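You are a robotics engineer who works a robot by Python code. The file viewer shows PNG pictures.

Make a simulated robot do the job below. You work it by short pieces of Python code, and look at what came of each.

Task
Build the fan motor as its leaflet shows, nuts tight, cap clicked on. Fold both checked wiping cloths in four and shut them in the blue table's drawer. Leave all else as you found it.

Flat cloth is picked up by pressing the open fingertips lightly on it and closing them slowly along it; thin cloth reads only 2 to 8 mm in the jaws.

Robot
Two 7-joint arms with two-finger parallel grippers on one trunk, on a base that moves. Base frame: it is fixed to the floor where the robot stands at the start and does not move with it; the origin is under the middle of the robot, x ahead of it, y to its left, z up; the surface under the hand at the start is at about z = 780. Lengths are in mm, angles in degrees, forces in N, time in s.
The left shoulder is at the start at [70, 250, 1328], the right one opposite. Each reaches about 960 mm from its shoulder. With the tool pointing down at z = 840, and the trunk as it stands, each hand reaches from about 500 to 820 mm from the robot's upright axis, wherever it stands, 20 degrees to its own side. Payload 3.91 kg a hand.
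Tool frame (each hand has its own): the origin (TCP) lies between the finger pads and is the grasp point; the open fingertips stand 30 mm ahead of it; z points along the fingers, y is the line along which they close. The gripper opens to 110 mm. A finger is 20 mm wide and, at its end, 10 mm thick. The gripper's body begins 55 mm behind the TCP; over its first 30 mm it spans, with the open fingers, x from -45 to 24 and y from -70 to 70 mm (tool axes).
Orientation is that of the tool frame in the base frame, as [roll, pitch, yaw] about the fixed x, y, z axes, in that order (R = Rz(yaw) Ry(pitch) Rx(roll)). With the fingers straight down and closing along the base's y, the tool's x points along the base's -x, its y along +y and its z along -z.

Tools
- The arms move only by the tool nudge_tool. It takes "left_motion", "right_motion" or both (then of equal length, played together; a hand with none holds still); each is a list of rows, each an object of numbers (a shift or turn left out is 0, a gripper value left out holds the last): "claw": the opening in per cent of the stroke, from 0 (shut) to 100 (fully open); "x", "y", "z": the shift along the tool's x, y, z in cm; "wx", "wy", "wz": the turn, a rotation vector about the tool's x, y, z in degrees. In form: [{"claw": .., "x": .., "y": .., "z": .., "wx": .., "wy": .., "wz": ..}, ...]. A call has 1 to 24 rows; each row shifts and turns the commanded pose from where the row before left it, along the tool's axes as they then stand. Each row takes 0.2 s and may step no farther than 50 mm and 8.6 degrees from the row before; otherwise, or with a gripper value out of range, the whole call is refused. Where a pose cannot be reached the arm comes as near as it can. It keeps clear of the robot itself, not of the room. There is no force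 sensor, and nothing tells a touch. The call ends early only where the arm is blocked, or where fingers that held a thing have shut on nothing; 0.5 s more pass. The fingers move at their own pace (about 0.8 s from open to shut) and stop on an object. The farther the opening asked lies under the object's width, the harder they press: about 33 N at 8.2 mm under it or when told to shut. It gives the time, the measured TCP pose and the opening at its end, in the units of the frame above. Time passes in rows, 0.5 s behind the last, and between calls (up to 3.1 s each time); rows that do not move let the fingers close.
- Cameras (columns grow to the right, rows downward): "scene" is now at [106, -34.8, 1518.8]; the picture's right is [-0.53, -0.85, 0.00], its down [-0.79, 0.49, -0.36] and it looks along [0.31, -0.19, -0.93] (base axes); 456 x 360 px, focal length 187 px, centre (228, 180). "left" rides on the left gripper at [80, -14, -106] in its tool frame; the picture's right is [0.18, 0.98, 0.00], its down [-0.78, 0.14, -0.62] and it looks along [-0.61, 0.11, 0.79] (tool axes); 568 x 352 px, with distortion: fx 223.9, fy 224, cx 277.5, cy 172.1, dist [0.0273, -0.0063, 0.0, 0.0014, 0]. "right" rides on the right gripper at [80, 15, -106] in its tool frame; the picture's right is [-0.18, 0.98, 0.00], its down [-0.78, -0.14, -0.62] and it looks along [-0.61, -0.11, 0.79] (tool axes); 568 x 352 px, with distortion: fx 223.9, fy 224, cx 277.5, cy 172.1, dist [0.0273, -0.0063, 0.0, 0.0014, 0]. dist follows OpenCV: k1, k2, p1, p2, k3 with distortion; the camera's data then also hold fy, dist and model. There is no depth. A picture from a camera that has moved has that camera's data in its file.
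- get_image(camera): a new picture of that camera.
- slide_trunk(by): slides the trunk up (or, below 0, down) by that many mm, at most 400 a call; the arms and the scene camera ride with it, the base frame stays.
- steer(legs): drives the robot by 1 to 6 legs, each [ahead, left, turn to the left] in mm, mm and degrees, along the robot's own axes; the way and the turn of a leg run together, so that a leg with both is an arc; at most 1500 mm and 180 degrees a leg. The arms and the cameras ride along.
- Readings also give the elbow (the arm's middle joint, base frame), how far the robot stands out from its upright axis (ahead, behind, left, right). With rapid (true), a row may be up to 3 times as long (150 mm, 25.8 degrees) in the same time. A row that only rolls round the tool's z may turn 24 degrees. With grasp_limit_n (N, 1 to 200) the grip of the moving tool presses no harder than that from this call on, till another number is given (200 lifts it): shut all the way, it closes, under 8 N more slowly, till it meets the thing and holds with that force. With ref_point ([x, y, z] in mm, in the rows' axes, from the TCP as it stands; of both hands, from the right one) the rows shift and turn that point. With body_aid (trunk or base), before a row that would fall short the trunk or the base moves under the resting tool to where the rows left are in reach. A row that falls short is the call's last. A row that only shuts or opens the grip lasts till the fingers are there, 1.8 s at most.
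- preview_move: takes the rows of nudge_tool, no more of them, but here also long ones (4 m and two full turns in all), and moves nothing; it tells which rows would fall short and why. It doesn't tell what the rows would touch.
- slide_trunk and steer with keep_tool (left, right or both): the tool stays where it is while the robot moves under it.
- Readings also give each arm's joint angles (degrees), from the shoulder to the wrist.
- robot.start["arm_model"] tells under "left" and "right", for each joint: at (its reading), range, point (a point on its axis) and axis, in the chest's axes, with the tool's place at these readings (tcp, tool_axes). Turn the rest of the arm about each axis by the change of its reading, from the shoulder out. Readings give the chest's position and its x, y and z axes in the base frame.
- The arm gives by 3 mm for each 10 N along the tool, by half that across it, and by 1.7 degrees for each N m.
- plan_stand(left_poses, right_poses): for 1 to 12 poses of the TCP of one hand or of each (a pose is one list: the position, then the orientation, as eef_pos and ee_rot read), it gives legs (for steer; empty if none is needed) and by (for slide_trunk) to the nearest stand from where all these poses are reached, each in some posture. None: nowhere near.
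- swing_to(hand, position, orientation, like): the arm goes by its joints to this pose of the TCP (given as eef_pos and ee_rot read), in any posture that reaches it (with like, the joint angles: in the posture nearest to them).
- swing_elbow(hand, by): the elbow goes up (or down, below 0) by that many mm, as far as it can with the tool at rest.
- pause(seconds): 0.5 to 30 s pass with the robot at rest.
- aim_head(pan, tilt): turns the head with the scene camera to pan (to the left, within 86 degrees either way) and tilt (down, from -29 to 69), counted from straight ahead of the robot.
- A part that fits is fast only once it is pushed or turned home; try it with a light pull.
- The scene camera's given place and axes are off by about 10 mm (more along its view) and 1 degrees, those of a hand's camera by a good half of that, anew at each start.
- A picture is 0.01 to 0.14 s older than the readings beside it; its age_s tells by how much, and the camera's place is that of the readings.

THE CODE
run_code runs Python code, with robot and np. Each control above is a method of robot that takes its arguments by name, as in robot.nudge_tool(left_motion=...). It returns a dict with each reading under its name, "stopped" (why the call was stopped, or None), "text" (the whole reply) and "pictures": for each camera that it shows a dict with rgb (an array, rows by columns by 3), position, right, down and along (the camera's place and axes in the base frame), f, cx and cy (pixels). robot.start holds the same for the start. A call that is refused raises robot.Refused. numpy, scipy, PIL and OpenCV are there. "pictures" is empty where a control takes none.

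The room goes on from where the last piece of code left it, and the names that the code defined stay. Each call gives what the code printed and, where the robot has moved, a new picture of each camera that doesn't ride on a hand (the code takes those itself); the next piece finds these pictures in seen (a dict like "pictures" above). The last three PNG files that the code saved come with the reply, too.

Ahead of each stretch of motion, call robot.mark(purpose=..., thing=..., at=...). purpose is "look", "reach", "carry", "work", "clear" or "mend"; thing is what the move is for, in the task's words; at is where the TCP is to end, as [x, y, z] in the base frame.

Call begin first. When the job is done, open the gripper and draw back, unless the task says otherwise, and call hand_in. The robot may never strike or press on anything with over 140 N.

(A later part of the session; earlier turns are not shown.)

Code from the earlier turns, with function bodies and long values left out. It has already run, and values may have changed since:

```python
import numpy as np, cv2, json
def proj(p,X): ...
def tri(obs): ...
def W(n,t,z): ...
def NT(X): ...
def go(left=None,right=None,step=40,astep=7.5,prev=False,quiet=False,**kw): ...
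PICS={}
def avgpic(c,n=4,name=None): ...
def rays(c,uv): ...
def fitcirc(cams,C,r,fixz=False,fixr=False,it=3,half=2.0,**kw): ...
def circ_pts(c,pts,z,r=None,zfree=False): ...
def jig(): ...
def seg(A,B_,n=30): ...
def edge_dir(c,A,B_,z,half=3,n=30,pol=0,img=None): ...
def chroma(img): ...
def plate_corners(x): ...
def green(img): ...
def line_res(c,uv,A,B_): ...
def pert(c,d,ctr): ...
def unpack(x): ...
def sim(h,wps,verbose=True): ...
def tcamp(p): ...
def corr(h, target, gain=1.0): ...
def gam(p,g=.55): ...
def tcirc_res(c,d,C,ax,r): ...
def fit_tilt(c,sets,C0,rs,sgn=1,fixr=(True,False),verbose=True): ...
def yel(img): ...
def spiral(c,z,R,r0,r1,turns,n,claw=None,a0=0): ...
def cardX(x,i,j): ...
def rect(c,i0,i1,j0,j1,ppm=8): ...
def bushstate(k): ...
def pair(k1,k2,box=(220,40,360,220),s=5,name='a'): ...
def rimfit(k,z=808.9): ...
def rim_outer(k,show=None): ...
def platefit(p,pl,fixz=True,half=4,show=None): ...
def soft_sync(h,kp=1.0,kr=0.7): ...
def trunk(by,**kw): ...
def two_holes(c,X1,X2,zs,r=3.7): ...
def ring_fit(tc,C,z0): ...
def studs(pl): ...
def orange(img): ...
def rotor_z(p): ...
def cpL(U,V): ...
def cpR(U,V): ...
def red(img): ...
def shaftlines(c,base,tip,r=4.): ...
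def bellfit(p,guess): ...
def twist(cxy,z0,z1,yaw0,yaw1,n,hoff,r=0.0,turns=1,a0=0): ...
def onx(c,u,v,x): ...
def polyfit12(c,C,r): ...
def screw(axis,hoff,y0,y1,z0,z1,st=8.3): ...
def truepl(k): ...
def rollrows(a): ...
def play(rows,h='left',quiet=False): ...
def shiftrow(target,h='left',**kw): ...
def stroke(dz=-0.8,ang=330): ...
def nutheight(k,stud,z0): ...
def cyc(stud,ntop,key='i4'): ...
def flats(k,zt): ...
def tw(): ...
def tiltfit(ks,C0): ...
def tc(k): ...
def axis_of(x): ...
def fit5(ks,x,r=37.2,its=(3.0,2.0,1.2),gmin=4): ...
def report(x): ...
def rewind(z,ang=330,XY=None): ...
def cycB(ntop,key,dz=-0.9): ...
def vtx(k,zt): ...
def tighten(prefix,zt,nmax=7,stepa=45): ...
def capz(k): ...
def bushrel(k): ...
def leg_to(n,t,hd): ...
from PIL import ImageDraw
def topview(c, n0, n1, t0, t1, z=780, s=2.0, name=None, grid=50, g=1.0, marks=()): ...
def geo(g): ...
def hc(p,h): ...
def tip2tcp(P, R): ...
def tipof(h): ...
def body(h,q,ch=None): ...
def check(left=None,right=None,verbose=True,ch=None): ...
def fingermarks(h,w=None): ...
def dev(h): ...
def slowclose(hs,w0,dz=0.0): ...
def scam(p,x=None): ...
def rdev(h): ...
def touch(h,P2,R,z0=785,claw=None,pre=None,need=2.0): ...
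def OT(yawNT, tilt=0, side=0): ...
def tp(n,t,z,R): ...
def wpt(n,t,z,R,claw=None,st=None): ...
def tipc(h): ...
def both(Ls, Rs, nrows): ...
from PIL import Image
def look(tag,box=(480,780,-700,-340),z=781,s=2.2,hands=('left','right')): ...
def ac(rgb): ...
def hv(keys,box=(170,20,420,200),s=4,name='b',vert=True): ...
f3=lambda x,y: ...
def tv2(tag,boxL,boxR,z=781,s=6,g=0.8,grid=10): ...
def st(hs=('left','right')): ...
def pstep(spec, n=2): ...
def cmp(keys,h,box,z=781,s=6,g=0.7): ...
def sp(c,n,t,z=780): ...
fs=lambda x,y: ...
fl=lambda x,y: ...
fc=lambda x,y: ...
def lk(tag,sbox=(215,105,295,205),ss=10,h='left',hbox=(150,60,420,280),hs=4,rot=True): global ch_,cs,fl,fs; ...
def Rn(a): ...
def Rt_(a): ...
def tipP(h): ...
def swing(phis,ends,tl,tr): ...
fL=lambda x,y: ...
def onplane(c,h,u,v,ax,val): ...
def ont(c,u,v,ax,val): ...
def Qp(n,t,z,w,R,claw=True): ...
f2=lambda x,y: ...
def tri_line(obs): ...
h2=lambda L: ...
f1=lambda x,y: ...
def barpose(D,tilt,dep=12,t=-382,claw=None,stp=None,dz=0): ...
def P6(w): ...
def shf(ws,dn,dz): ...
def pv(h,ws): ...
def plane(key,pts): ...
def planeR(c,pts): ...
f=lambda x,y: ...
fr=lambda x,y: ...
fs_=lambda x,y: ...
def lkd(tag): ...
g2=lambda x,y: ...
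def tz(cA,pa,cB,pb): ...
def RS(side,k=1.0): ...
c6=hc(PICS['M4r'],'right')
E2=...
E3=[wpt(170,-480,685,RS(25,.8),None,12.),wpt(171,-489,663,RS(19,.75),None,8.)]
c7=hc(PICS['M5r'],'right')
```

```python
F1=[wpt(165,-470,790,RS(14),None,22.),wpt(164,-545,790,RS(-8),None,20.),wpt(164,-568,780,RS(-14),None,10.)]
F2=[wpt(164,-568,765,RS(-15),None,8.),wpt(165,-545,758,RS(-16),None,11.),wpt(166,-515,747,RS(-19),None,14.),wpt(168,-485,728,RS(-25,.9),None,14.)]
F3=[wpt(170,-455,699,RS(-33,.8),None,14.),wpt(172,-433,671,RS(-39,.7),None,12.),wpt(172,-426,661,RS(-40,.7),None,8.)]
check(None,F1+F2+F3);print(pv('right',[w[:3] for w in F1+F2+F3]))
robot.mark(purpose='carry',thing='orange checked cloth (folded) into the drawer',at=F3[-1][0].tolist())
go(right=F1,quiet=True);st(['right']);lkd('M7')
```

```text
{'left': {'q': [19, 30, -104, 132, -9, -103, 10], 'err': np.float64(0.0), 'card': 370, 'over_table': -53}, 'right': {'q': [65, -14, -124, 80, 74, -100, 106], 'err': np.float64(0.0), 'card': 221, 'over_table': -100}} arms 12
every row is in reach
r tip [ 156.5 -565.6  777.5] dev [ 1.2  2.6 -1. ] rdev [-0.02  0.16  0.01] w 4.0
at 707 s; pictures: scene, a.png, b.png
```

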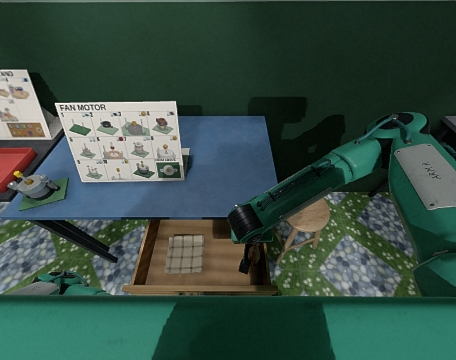

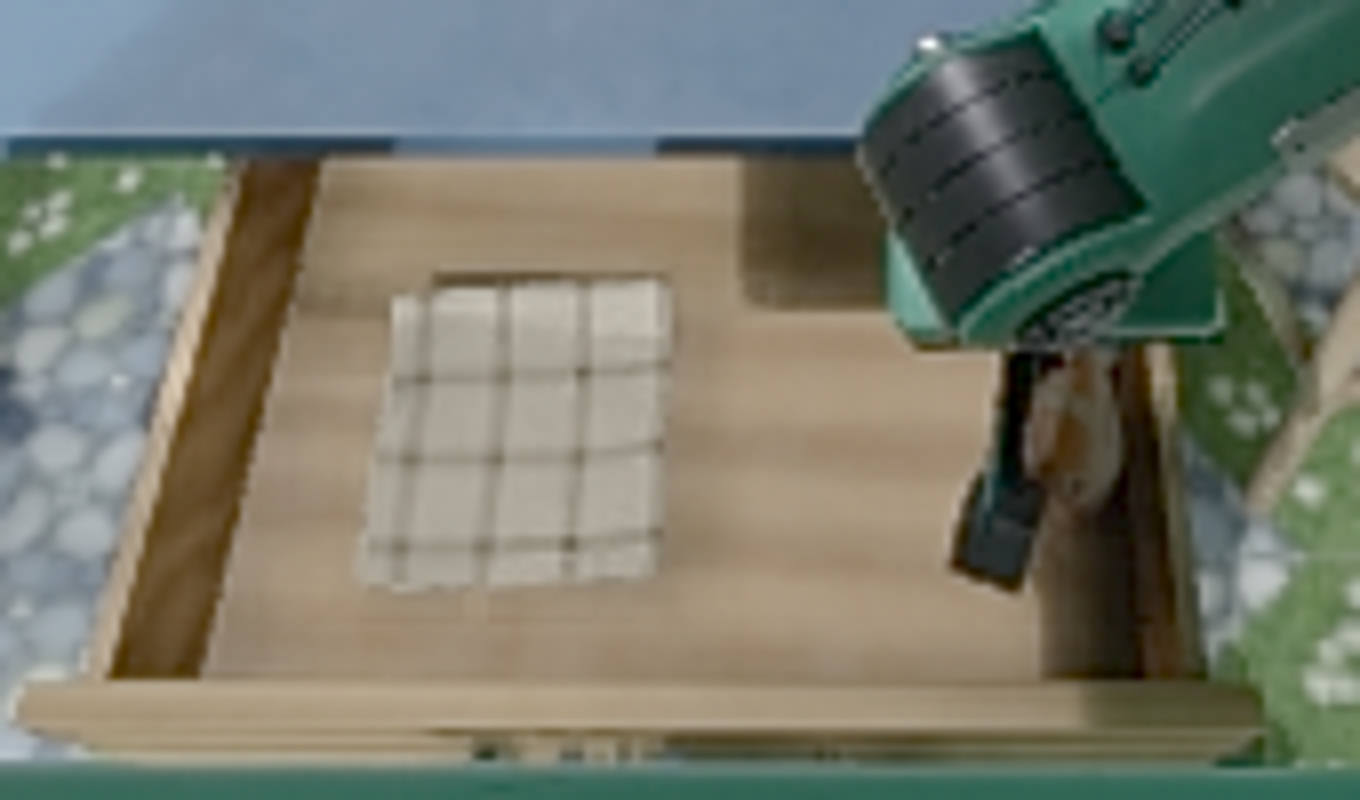

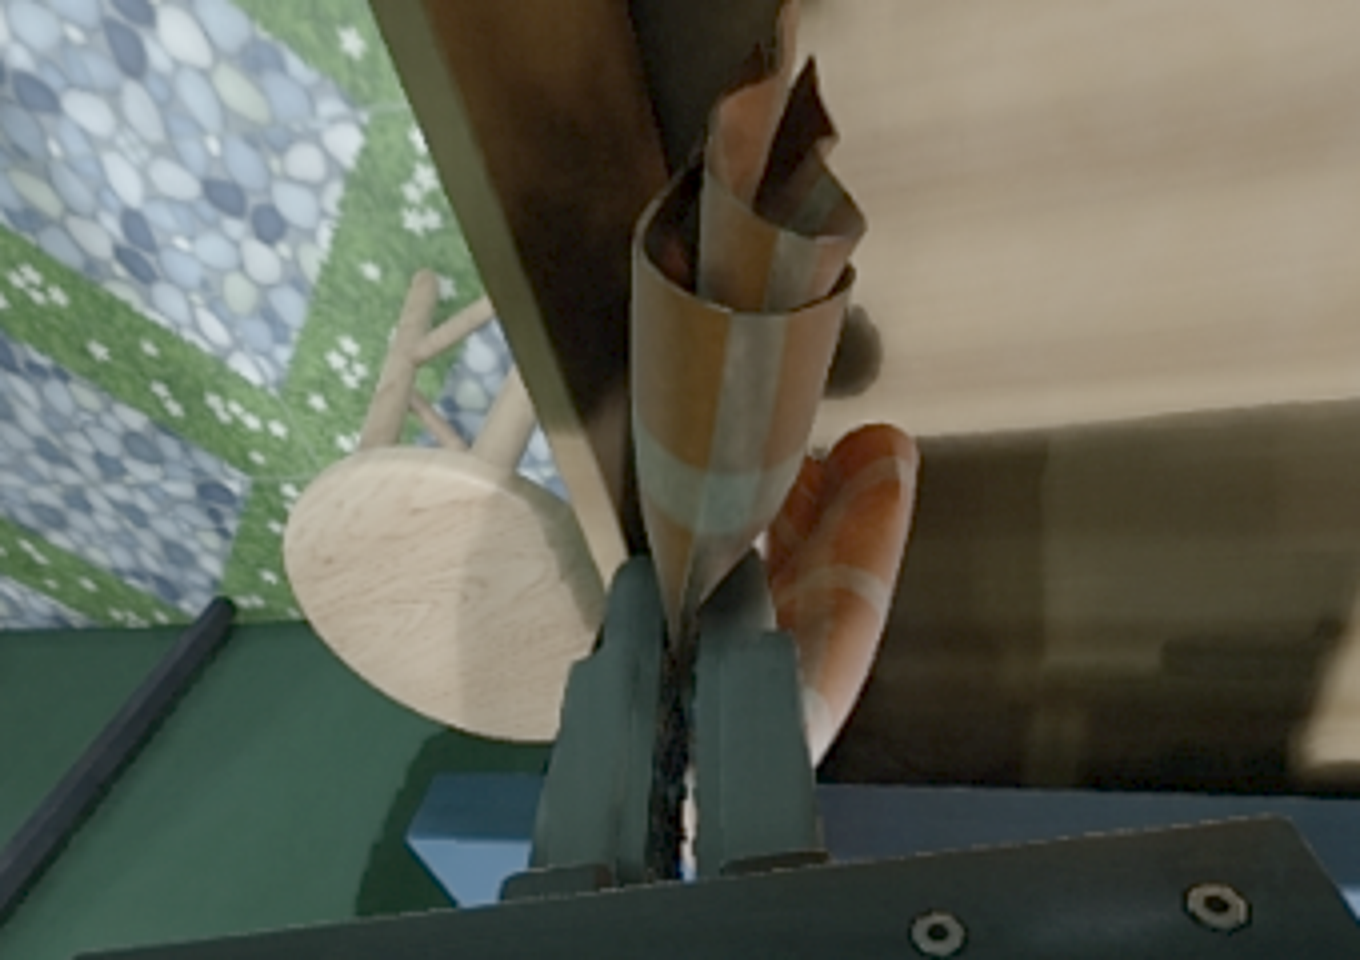

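```python
F2=[wpt(164,-566,766,RS(-15),None,8.),wpt(165,-542,759,RS(-16),None,11.),wpt(166,-512,749,RS(-19),None,14.),wpt(168,-484,731,RS(-24,.9),None,14.)]
go(right=F2,quiet=True);st(['right']);lkd('M8')
```

```text
r tip [ 161.1 -482.6  728.3] dev [ 2.   2.1 -1.4] rdev [ 0.07  0.19 -0.01] w 4.0
at 711 s; pictures: scene, a.png, b.png
```

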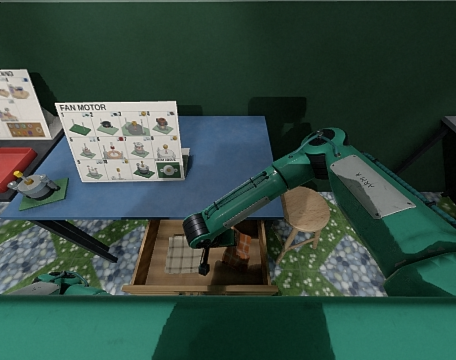

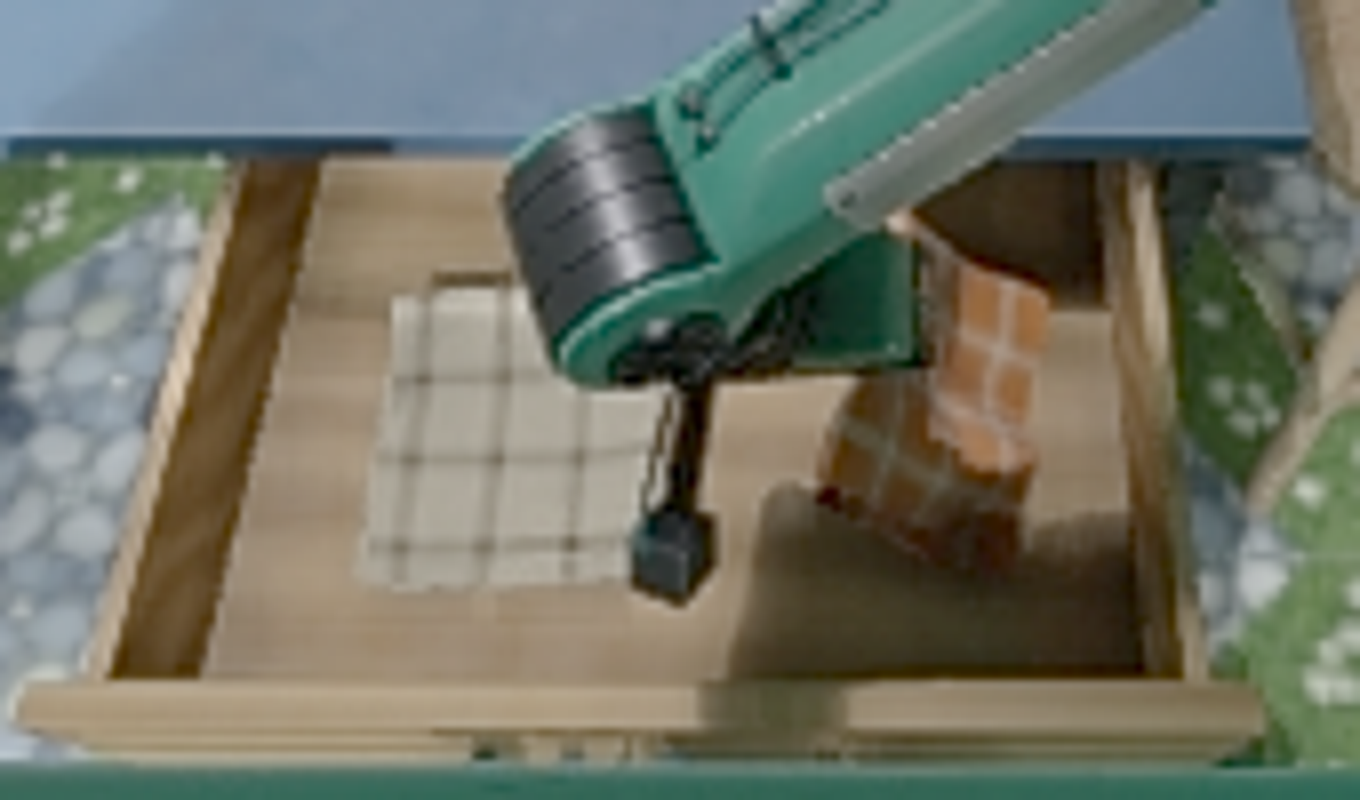

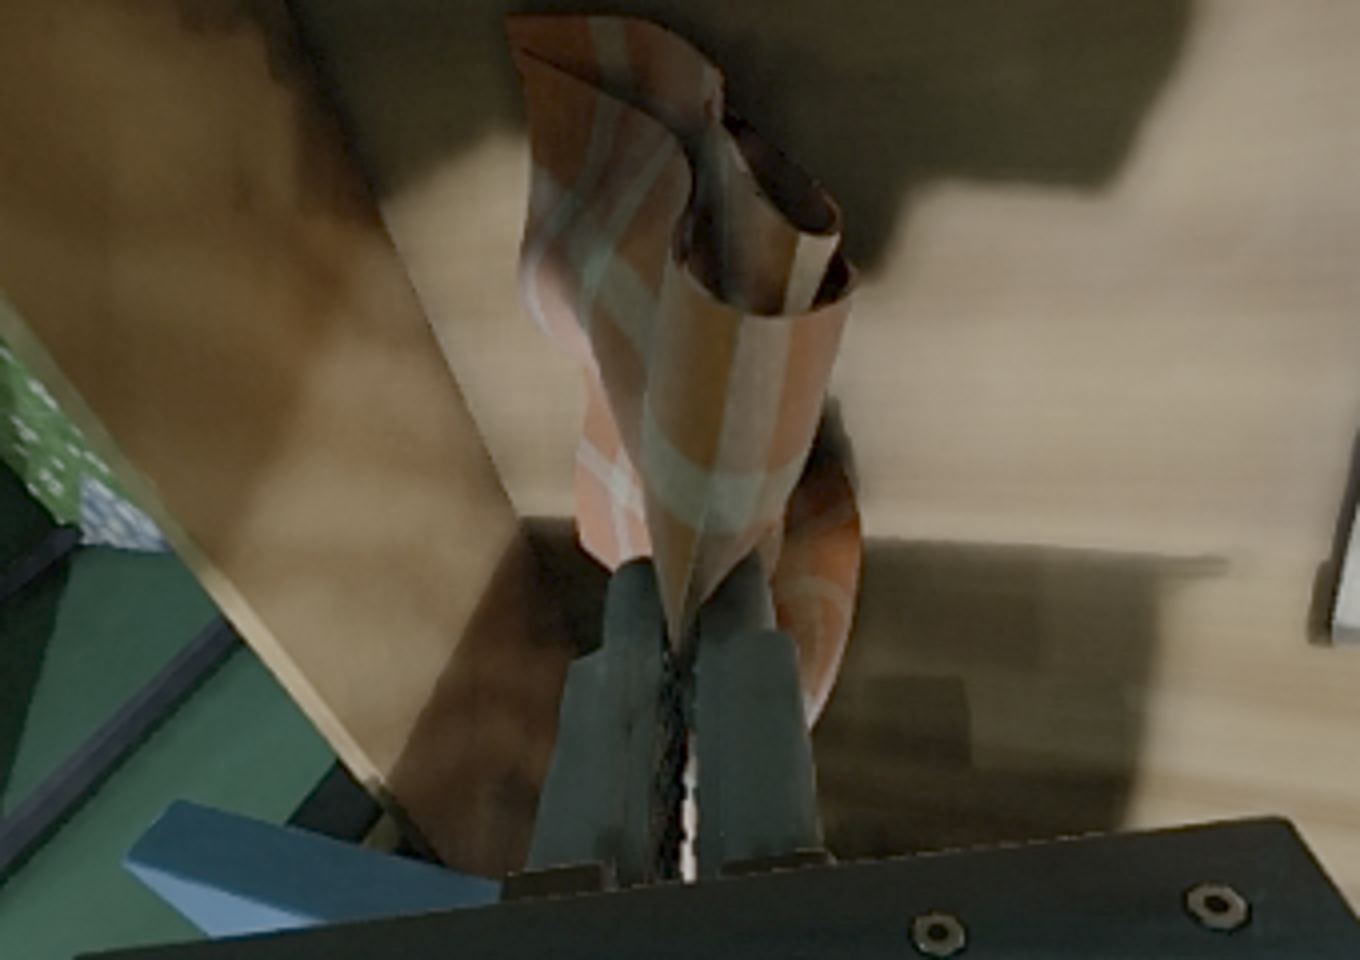

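```python
c8=hc(PICS['M8r'],'right');print(NT(c8['position']))
for nm,q in(('c2',(508,17)),('c1',(522,48)),('loop12',(578,480)),('l34a',(845,470)),('l34b',(860,540)),('l34c',(815,720)),('sh',(832,398)),('c3?',(728,110)),('c4?',(815,185))):
    print(nm,[ont(c8,*g2(*q),2,z) for z in(643,665,690,720)])
p=avgpic('right',8,'M8r');im=p['rgb'][0:200,210:330].astype(float);Image.fromarray((255*np.clip(im/170,0,1)**0.6).astype(np.uint8)).resize((720,1200),Image.BICUBIC).save('b.png')
p=avgpic('scene',16,'M8s');im=p['rgb'][220:280,212:262].astype(float);Image.fromarray((255*np.clip(im/200,0,1)**0.6).astype(np.uint8)).resize((900,1080),Image.BICUBIC).save('a.png')
```

```text
[  70.3 -411.7  834.6]
c2 [array([  97., -544.,  643.]), array([  93.9, -528.8,  665. ]), array([  90.5, -511.5,  690. ]), array([  86.3, -490.8,  720. ])]
c1 [array([ 102.4, -542.9,  643. ]), array([  98.7, -527.9,  665. ]), array([  94.5, -510.7,  690. ]), array([  89.5, -490.2,  720. ])]
loop12 [array([ 209.2, -570.2,  643. ]), array([ 193.3, -552. ,  665. ]), array([ 175.2, -531.3,  690. ]), array([ 153.4, -506.5,  720. ])]
l34a [array([ 202.4, -484.6,  643. ]), array([ 187.3, -476.2,  665. ]), array([ 170. , -466.7,  690. ]), array([ 149.3, -455.3,  720. ])]
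l34b [array([ 225.1, -482.9,  643. ]), array([ 207.4, -474.7,  665. ]), array([ 187.2, -465.5,  690. ]), array([ 162.9, -454.3,  720. ])]
l34c [array([ 306.7, -507.9,  643. ]), array([ 279.6, -496.8,  665. ]), array([ 248.7, -484.3,  690. ]), array([ 211.7, -469.2,  720. ])]
sh [array([ 181.8, -485.5,  643. ]), array([ 169., -477.,  665.]), array([ 154.5, -467.4,  690. ]), array([ 137. , -455.9,  720. ])]
c3? [array([ 118.6, -499.4,  643. ]), array([ 113. , -489.3,  665. ]), array([ 106.7, -477.9,  690. ]), array([  99.2, -464.2,  720. ])]
c4? [array([ 133.9, -483.1,  643. ]), array([ 126.6, -474.9,  665. ]), array([ 118.3, -465.6,  690. ]), array([ 108.4, -454.4,  720. ])]
at 711 s; pictures: b.png, a.png
```

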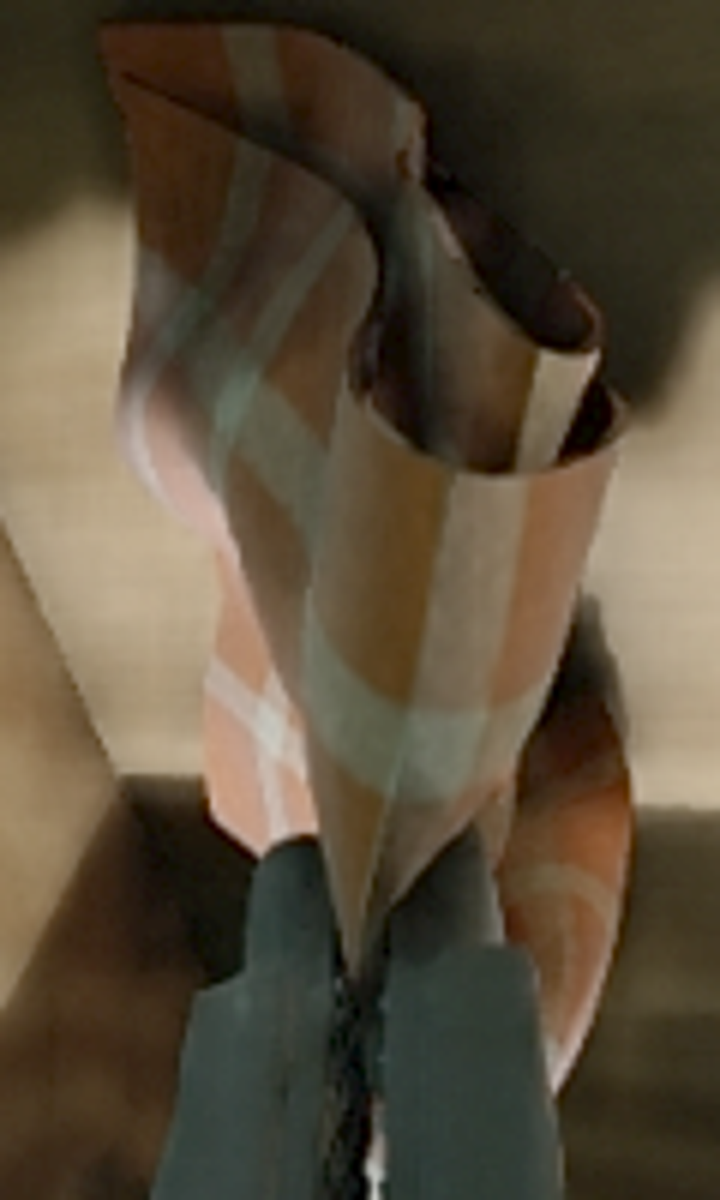

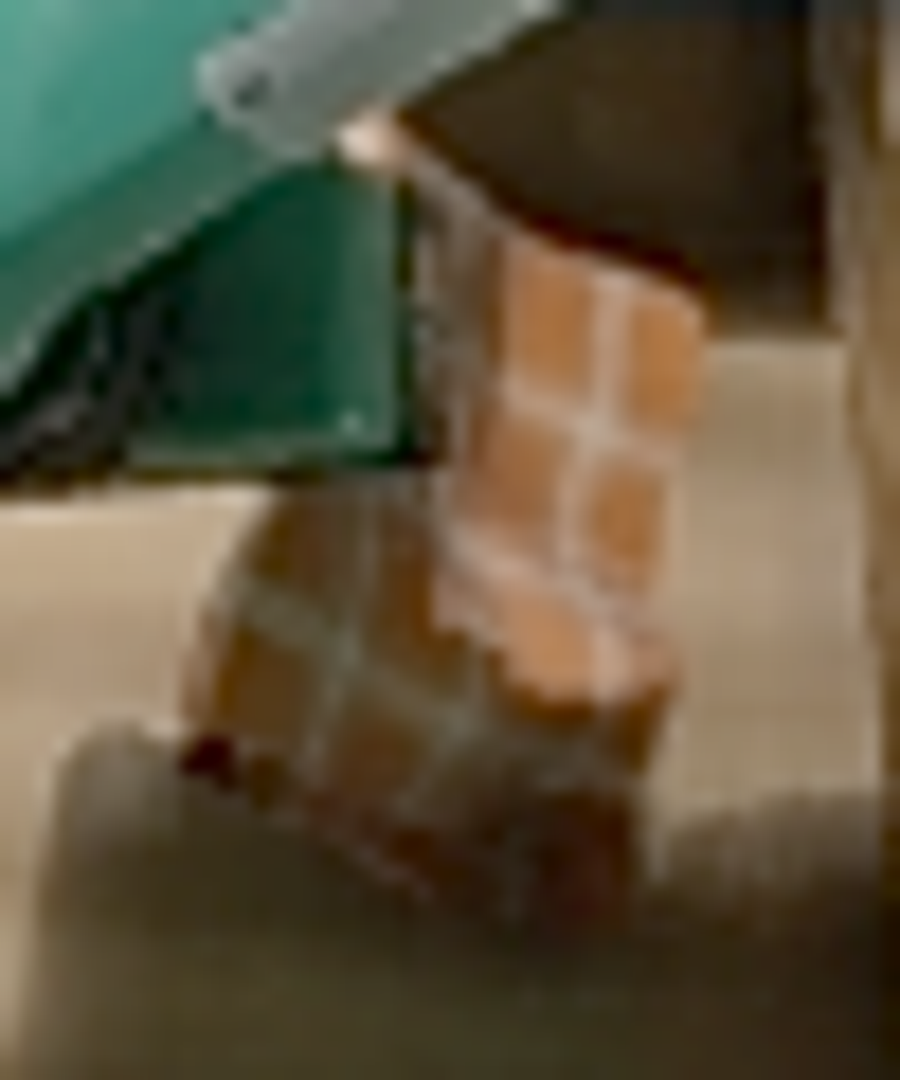

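```python
F3=[wpt(170,-450,712,RS(-31,.8),None,14.),wpt(172,-426,686,RS(-37,.7),None,12.),wpt(173,-413,663,RS(-40,.7),None,9.)]
check(None,F3);print(pv('right',[w[:3] for w in F3]))
w=F3[-1];print([NT(w[0]+w[1]@v) for v in([80,15,-106],[-45,70,-55],[24,70,-55])])
go(right=F3,quiet=True);st();lkd('M9')
```

```text
{'left': {'q': [19, 30, -104, 132, -9, -103, 10], 'err': np.float64(0.0), 'card': 370, 'over_table': -53}, 'right': {'q': [66, -16, -125, 78, 75, -100, 106], 'err': np.float64(0.0), 'card': 218, 'over_table': -98}} arms 16
every row is in reach
[array([  80. , -317. ,  749.1]), array([ 211.5, -302.8,  687.9]), array([ 142.9, -305.4,  680.8])]
l tip [  -8.9 -383.   678.9] dev [4.2 0.1 0.6] rdev [-0.2  -0.04 -0.45] w 11.8 | r tip [ 165.4 -411.3  661.2] dev [ 1.3  2.3 -0.8] rdev [-0.33  0.16 -0.31] w 4.0
at 713 s; pictures: scene, a.png, b.png
```

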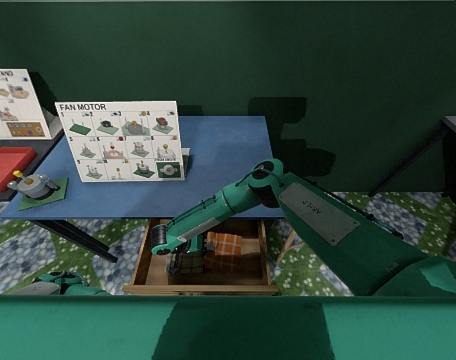

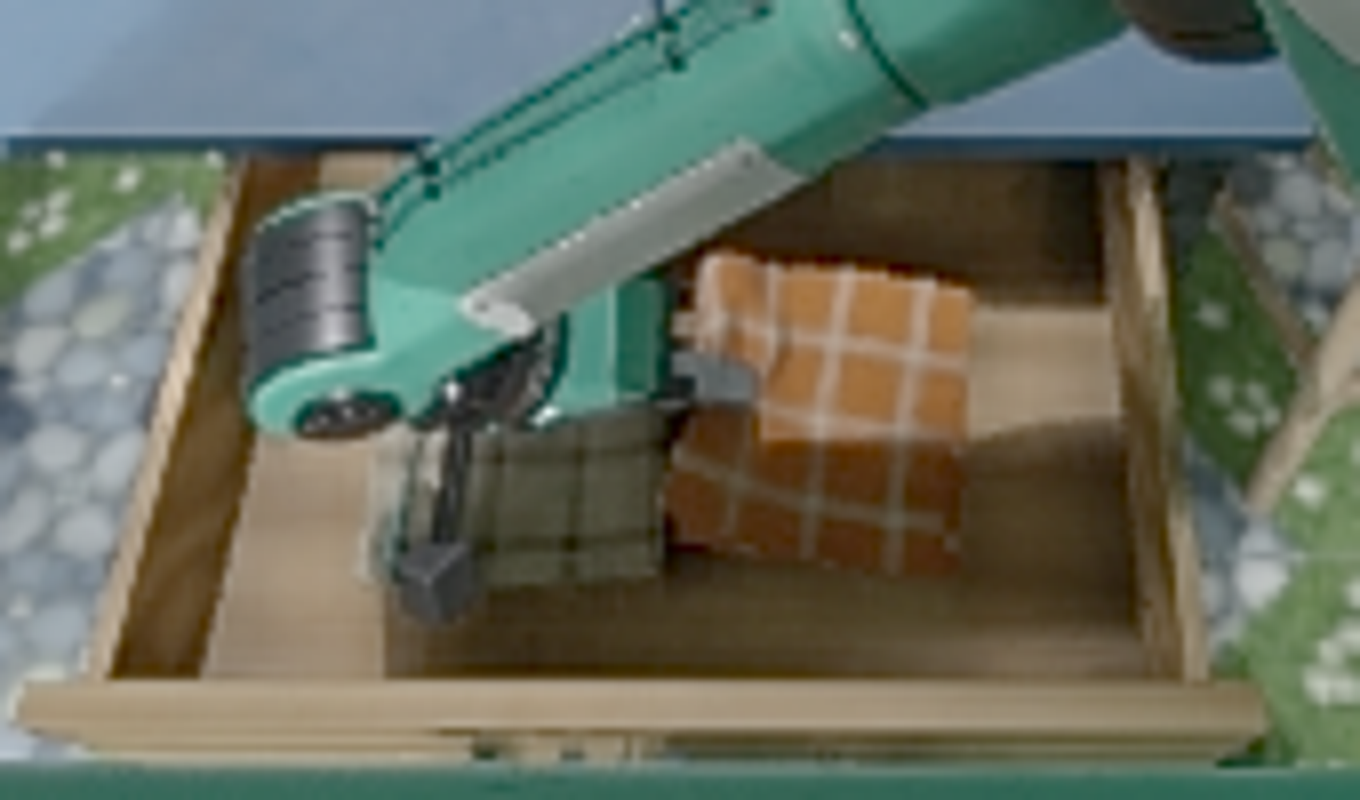

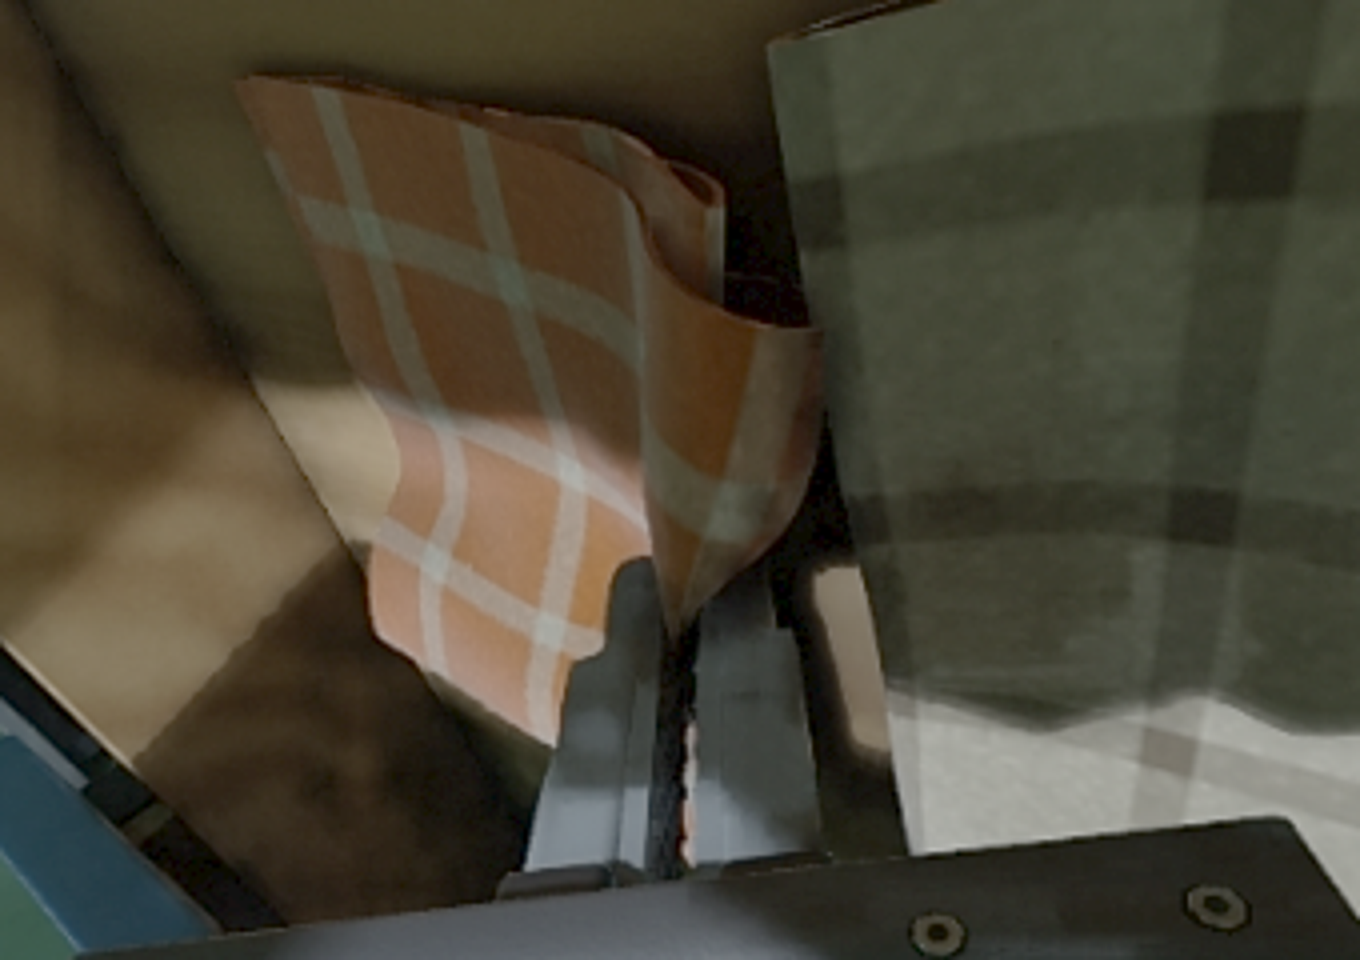

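```python
Rf=F3[-1][1]
Rel=[wpt(173,-413,663.5,Rf,16.),wpt(173,-413,664,Rf,16.),wpt(172,-394,678,Rf,None,9.),wpt(170,-378,710,RS(-36,.6),None,16.),wpt(166,-395,765,RS(-20,.3),None,22.)]
check(None,Rel);print(pv('right',[w[:3] for w in Rel]))
robot.mark(purpose='clear',thing='orange checked cloth',at=Rel[-1][0].tolist())
go(right=Rel,quiet=True);st();lkd('N0')
```

```text
{'left': {'q': [19, 30, -104, 132, -9, -103, 10], 'err': np.float64(0.0), 'card': 369, 'over_table': -53}, 'right': {'q': [75, -4, -111, 101, 75, -94, 111], 'err': np.float64(0.0), 'card': 213, 'over_table': -98}} arms 57
every row is in reach
l tip [  -9.  -383.   678.9] dev [4.1 0.2 0.6] rdev [-0.2  -0.27 -0.42] w 11.8 | r tip [ 158.2 -392.8  763.6] dev [ 0.9  2.7 -1. ] rdev [ 0.09  0.03 -0.22] w 16.0
at 716 s; pictures: scene, a.png, b.png
```

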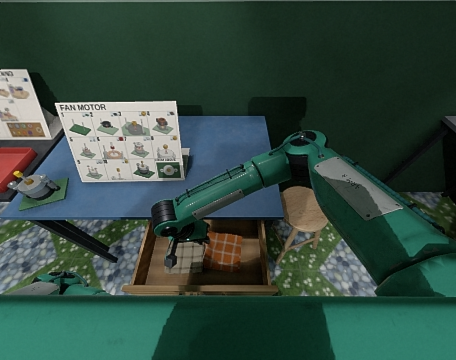

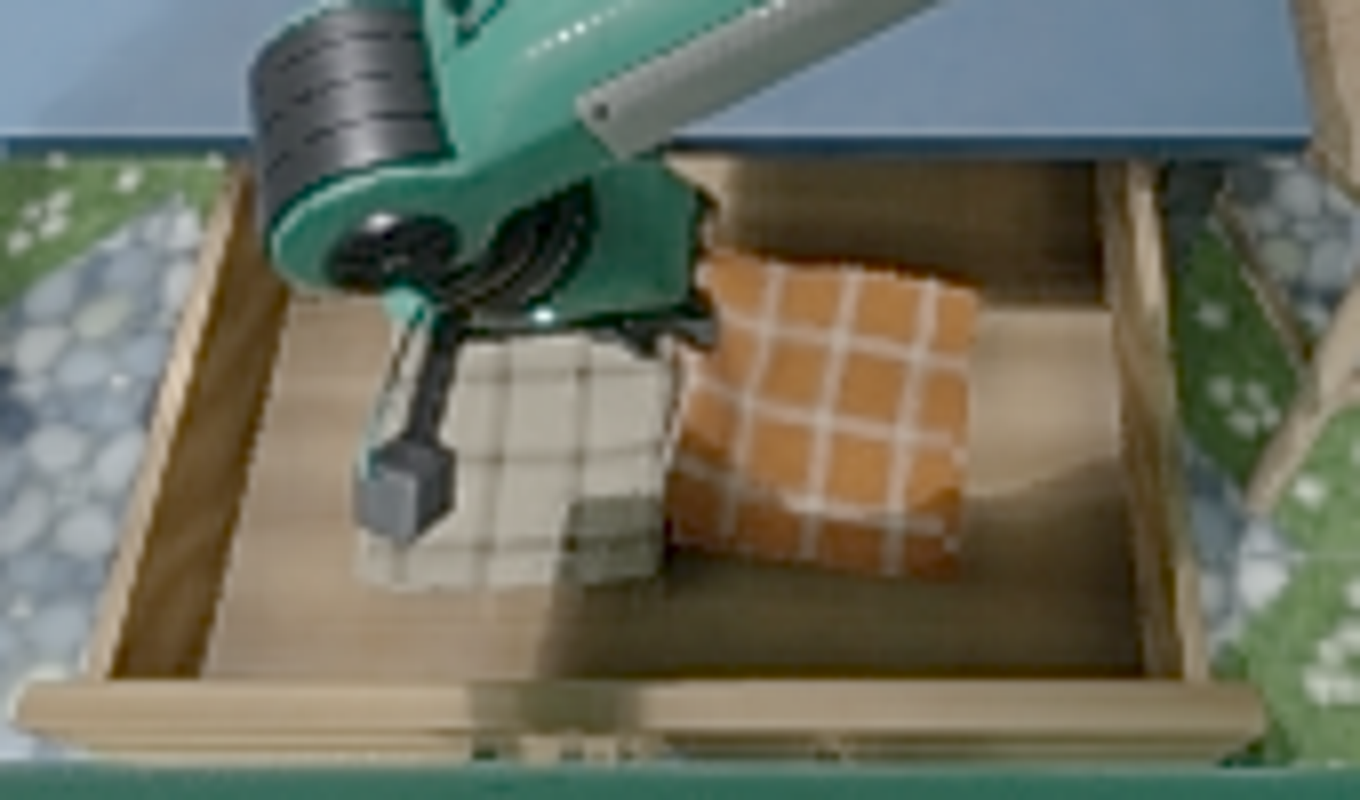

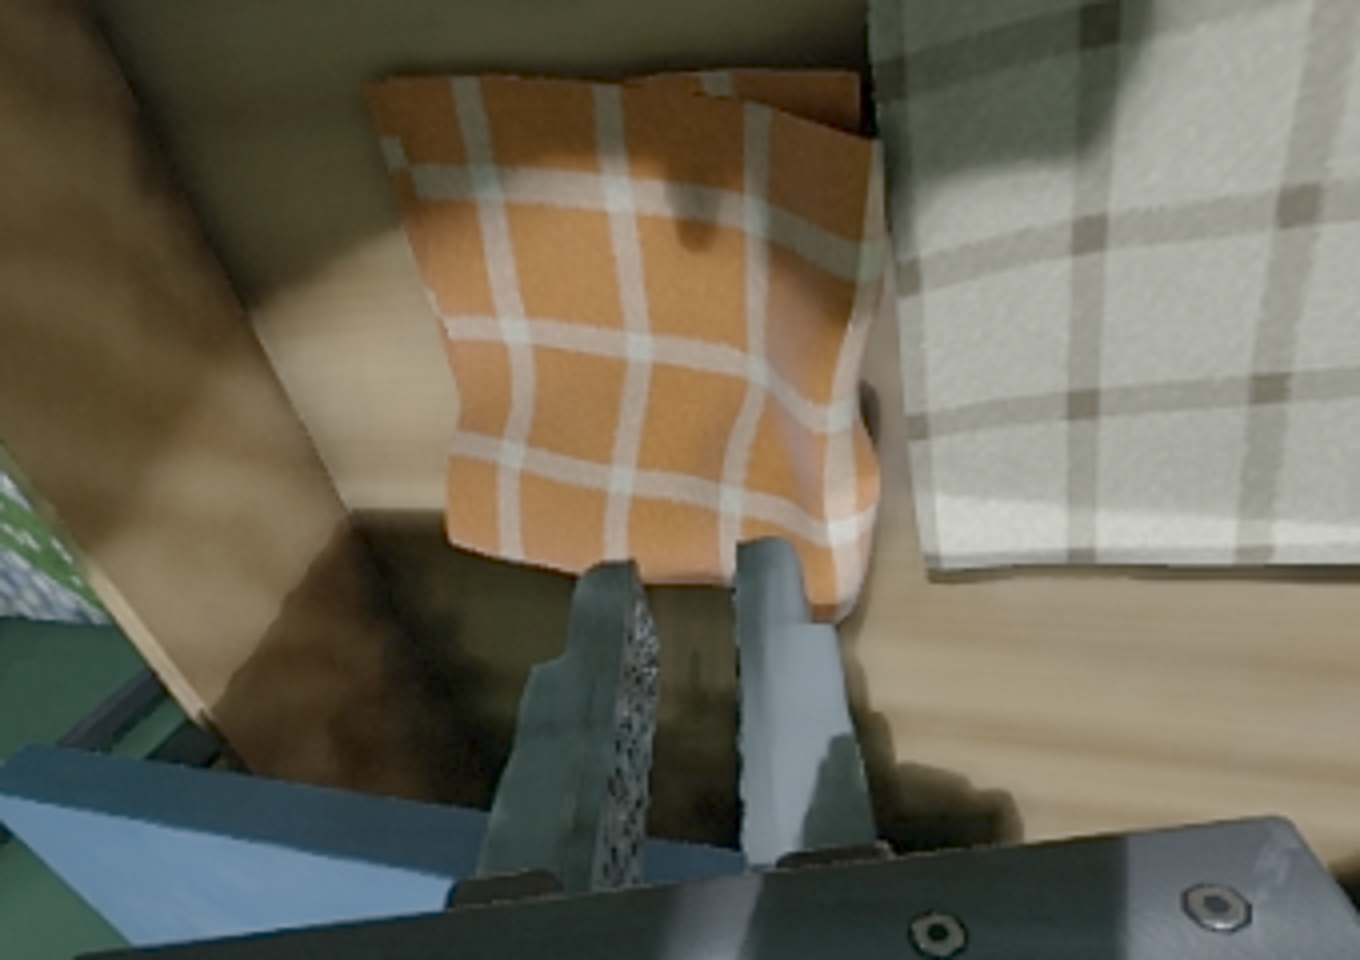

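```python
cN=hc(avgpic('right',8,'N0r'),'right');c9=hc(PICS['M9r'],'right')
for nm,a,b in(('a1',(487,183),(375,240)),('a2',(615,193),(510,285)),('b1',(516,330),(448,425)),('b2',(638,347),(568,470)),('c1',(510,455),(433,570)),('c2',(622,481),(550,630)),('corner',(366,86),(238,82)),('far',(448,540),(374,632))):
    X,res=tri([(cN,*g2(*a)),(c9,*g2(*b))]);print(nm,NT(X),res)
topview(cN,60,280,-580,-340,655,4.5,'a',grid=20,g=0.7)
p=PICS['N0r'];im=p['rgb'][0:170,175:340].astype(float);Image.fromarray((255*np.clip(im/220,0,1)**0.6).astype(np.uint8)).resize((1155,1190),Image.BICUBIC).save('b.png')
```

```text
a1 [ 120.7 -484.8  651.4] [array([0.2, 0.5]), array([-0.4, -0.7])]
a2 [ 126.6 -448.2  651.5] [array([0.1, 0.3]), array([-0.2, -0.4])]
b1 [ 160.1 -491.1  650. ] [array([0.6, 0.9]), array([-0.8, -1.2])]
b2 [ 165.9 -453.6  649.1] [array([-0.3, -0.4]), array([0.3, 0.5])]
c1 [ 191.  -496.2  666.9] [array([0.3, 0.4]), array([-0.4, -0.5])]
c2 [ 201.5 -462.4  663. ] [array([-0.1, -0.1]), array([0.1, 0.1])]
corner [  95.6 -514.4  647.9] [array([0.1, 0.1]), array([-0.1, -0.2])]
far [ 214.7 -524.9  677.5] [array([-0.4, -0.4]), array([0.4, 0.6])]
at 716 s; pictures: a.png, b.png
```

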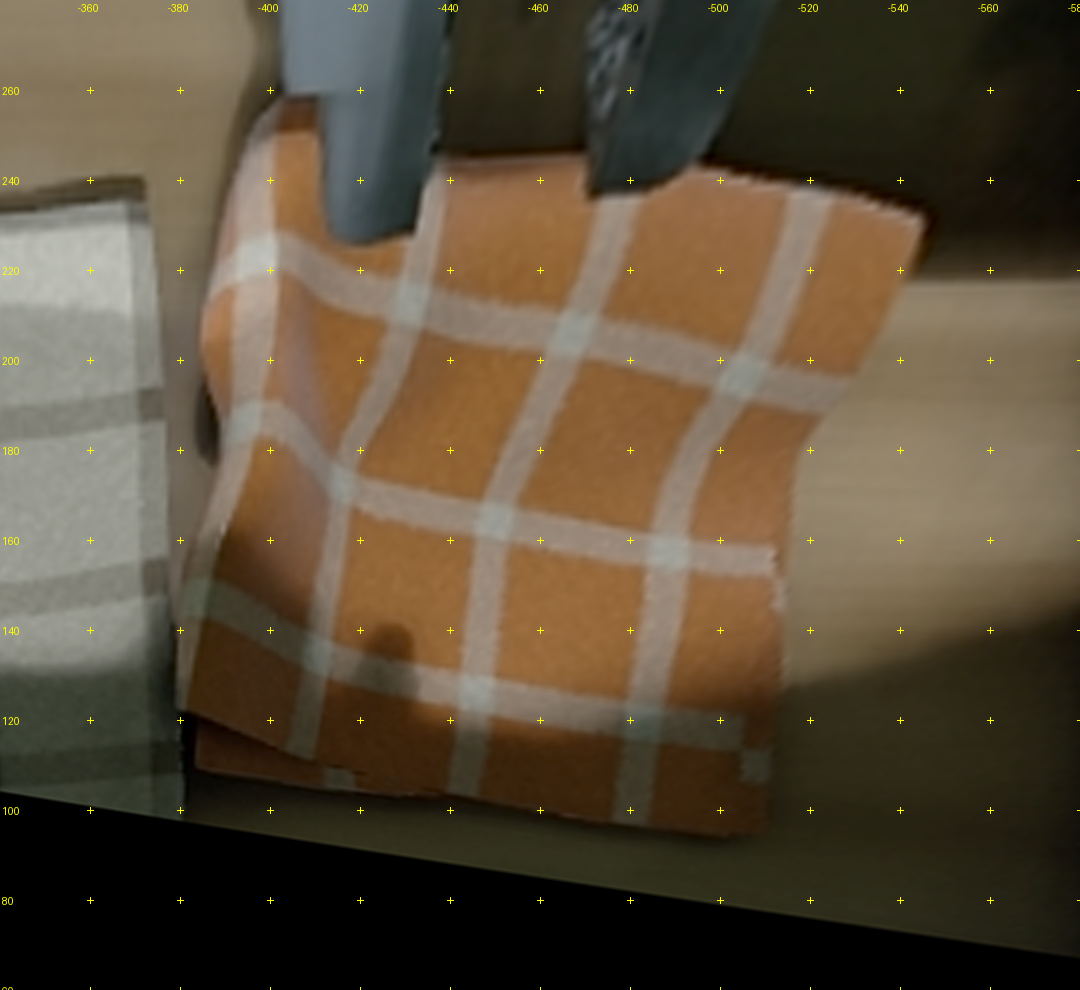

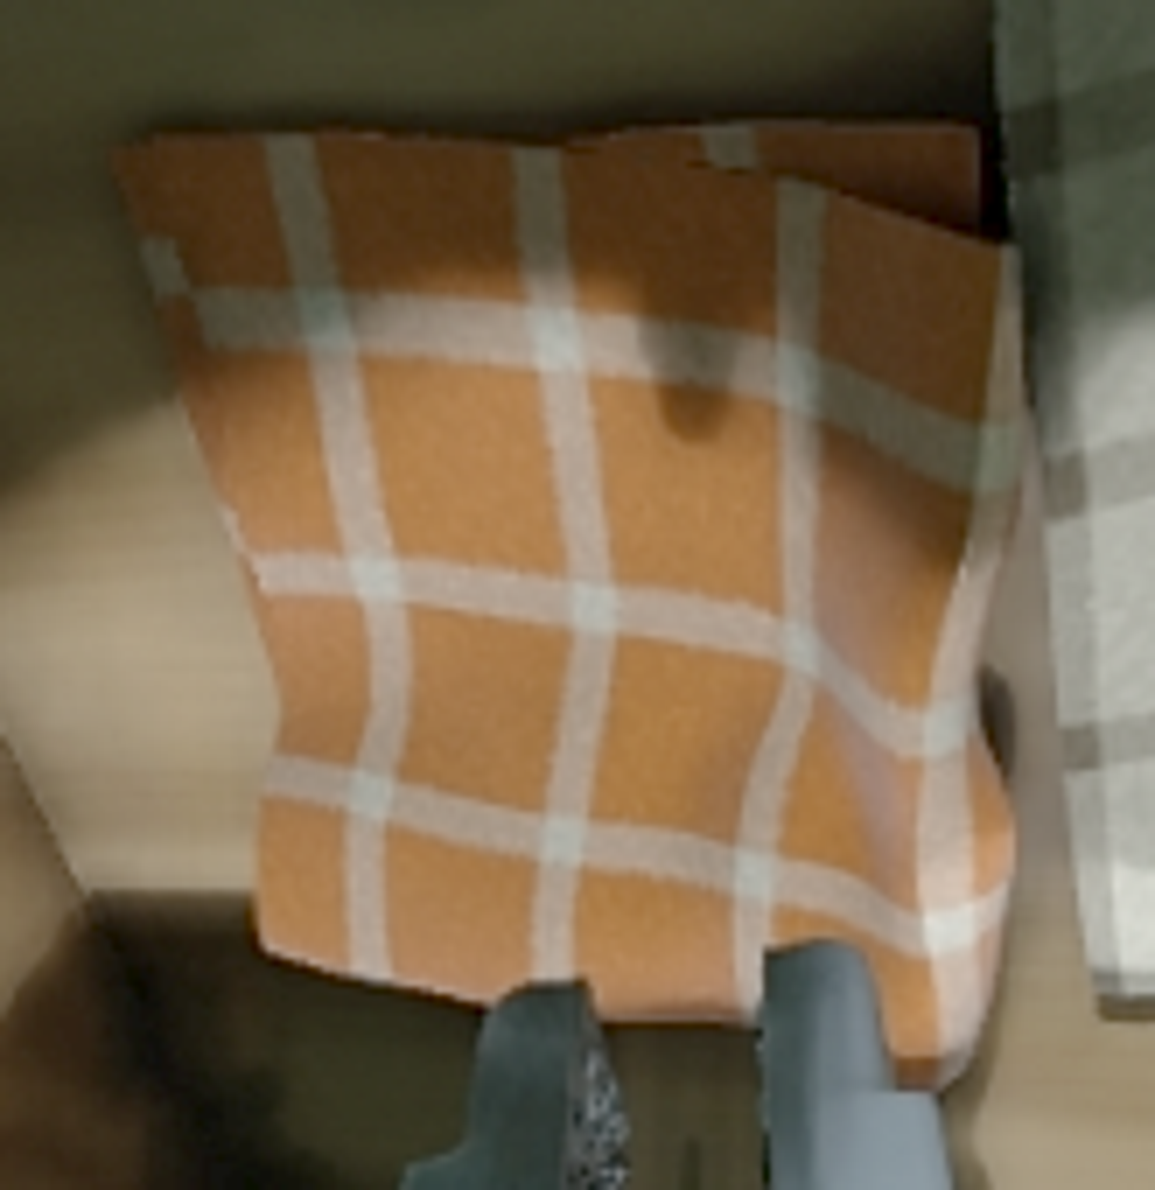

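```python
p=avgpic('scene',20,'N0s');sN=scam(p)
Image.fromarray(ac(gam(p)['rgb'][226:278,196:248])).resize((1040,1040),Image.BICUBIC).save('a.png')
im=Image.open('a.png');d=ImageDraw.Draw(im)
for q,col in(((830,420),'red'),((862,262),'lime'),((757,372),'blue'),((638,347),'yellow'),((752,218),'cyan'),((615,193),'yellow'),((838,528),'magenta')):
    for z in(645,655,665,675,685):
        X=ont(cN,*g2(*q),2,z);u,v=proj(sN,W(*X))[0];x,y=(u+.5-196)*20,(v+.5-226)*20;r_=7 if z==645 else 3;d.ellipse([x-r_,y-r_,x+r_,y+r_],outline=col)
im.save('a.png')
```

```text
at 716 s; pictures: a.png
```

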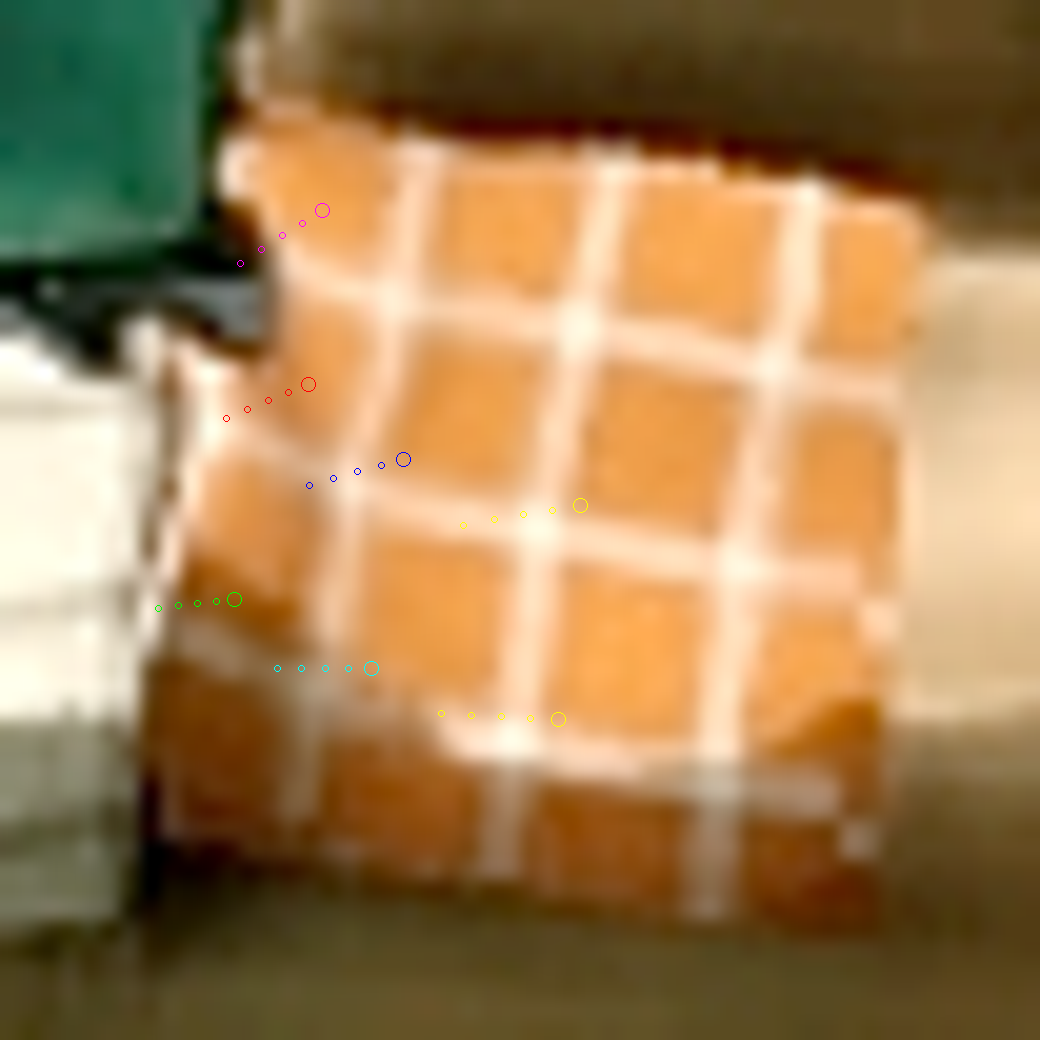

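```python
RP=OT(0,0,4)
Pt=[wpt(169,-414,715,OT(0,0,0),0.,18.),wpt(170,-412,684,RP,None,12.),wpt(170,-404,664,RP,None,8.),wpt(170,-401,650,RP,None,6.),wpt(170,-401,649.5,RP)]
check(None,Pt);print(pv('right',[w[:3] for w in Pt]))
robot.mark(purpose='work',thing='orange checked cloth (pat its fold flat)',at=Pt[-1][0].tolist())
go(right=Pt[:1],quiet=True);st(['right']);lkd('N1')
c1_=hc(PICS['N1r'],'right')
```

```text
{'left': {'q': [19, 30, -104, 132, -9, -103, 10], 'err': np.float64(0.0), 'card': 370, 'over_table': -53}, 'right': {'q': [64, 9, -114, 101, 56, -66, 104], 'err': np.float64(0.0), 'card': 217, 'over_table': -61}} arms 26
every row is in reach
r tip [ 170.3 -412.6  713.9] dev [ 0.9  1.7 -1.1] rdev [ 0.1  0.2 -0.1] w 0.0
at 718 s; pictures: scene, a.png, b.png
```

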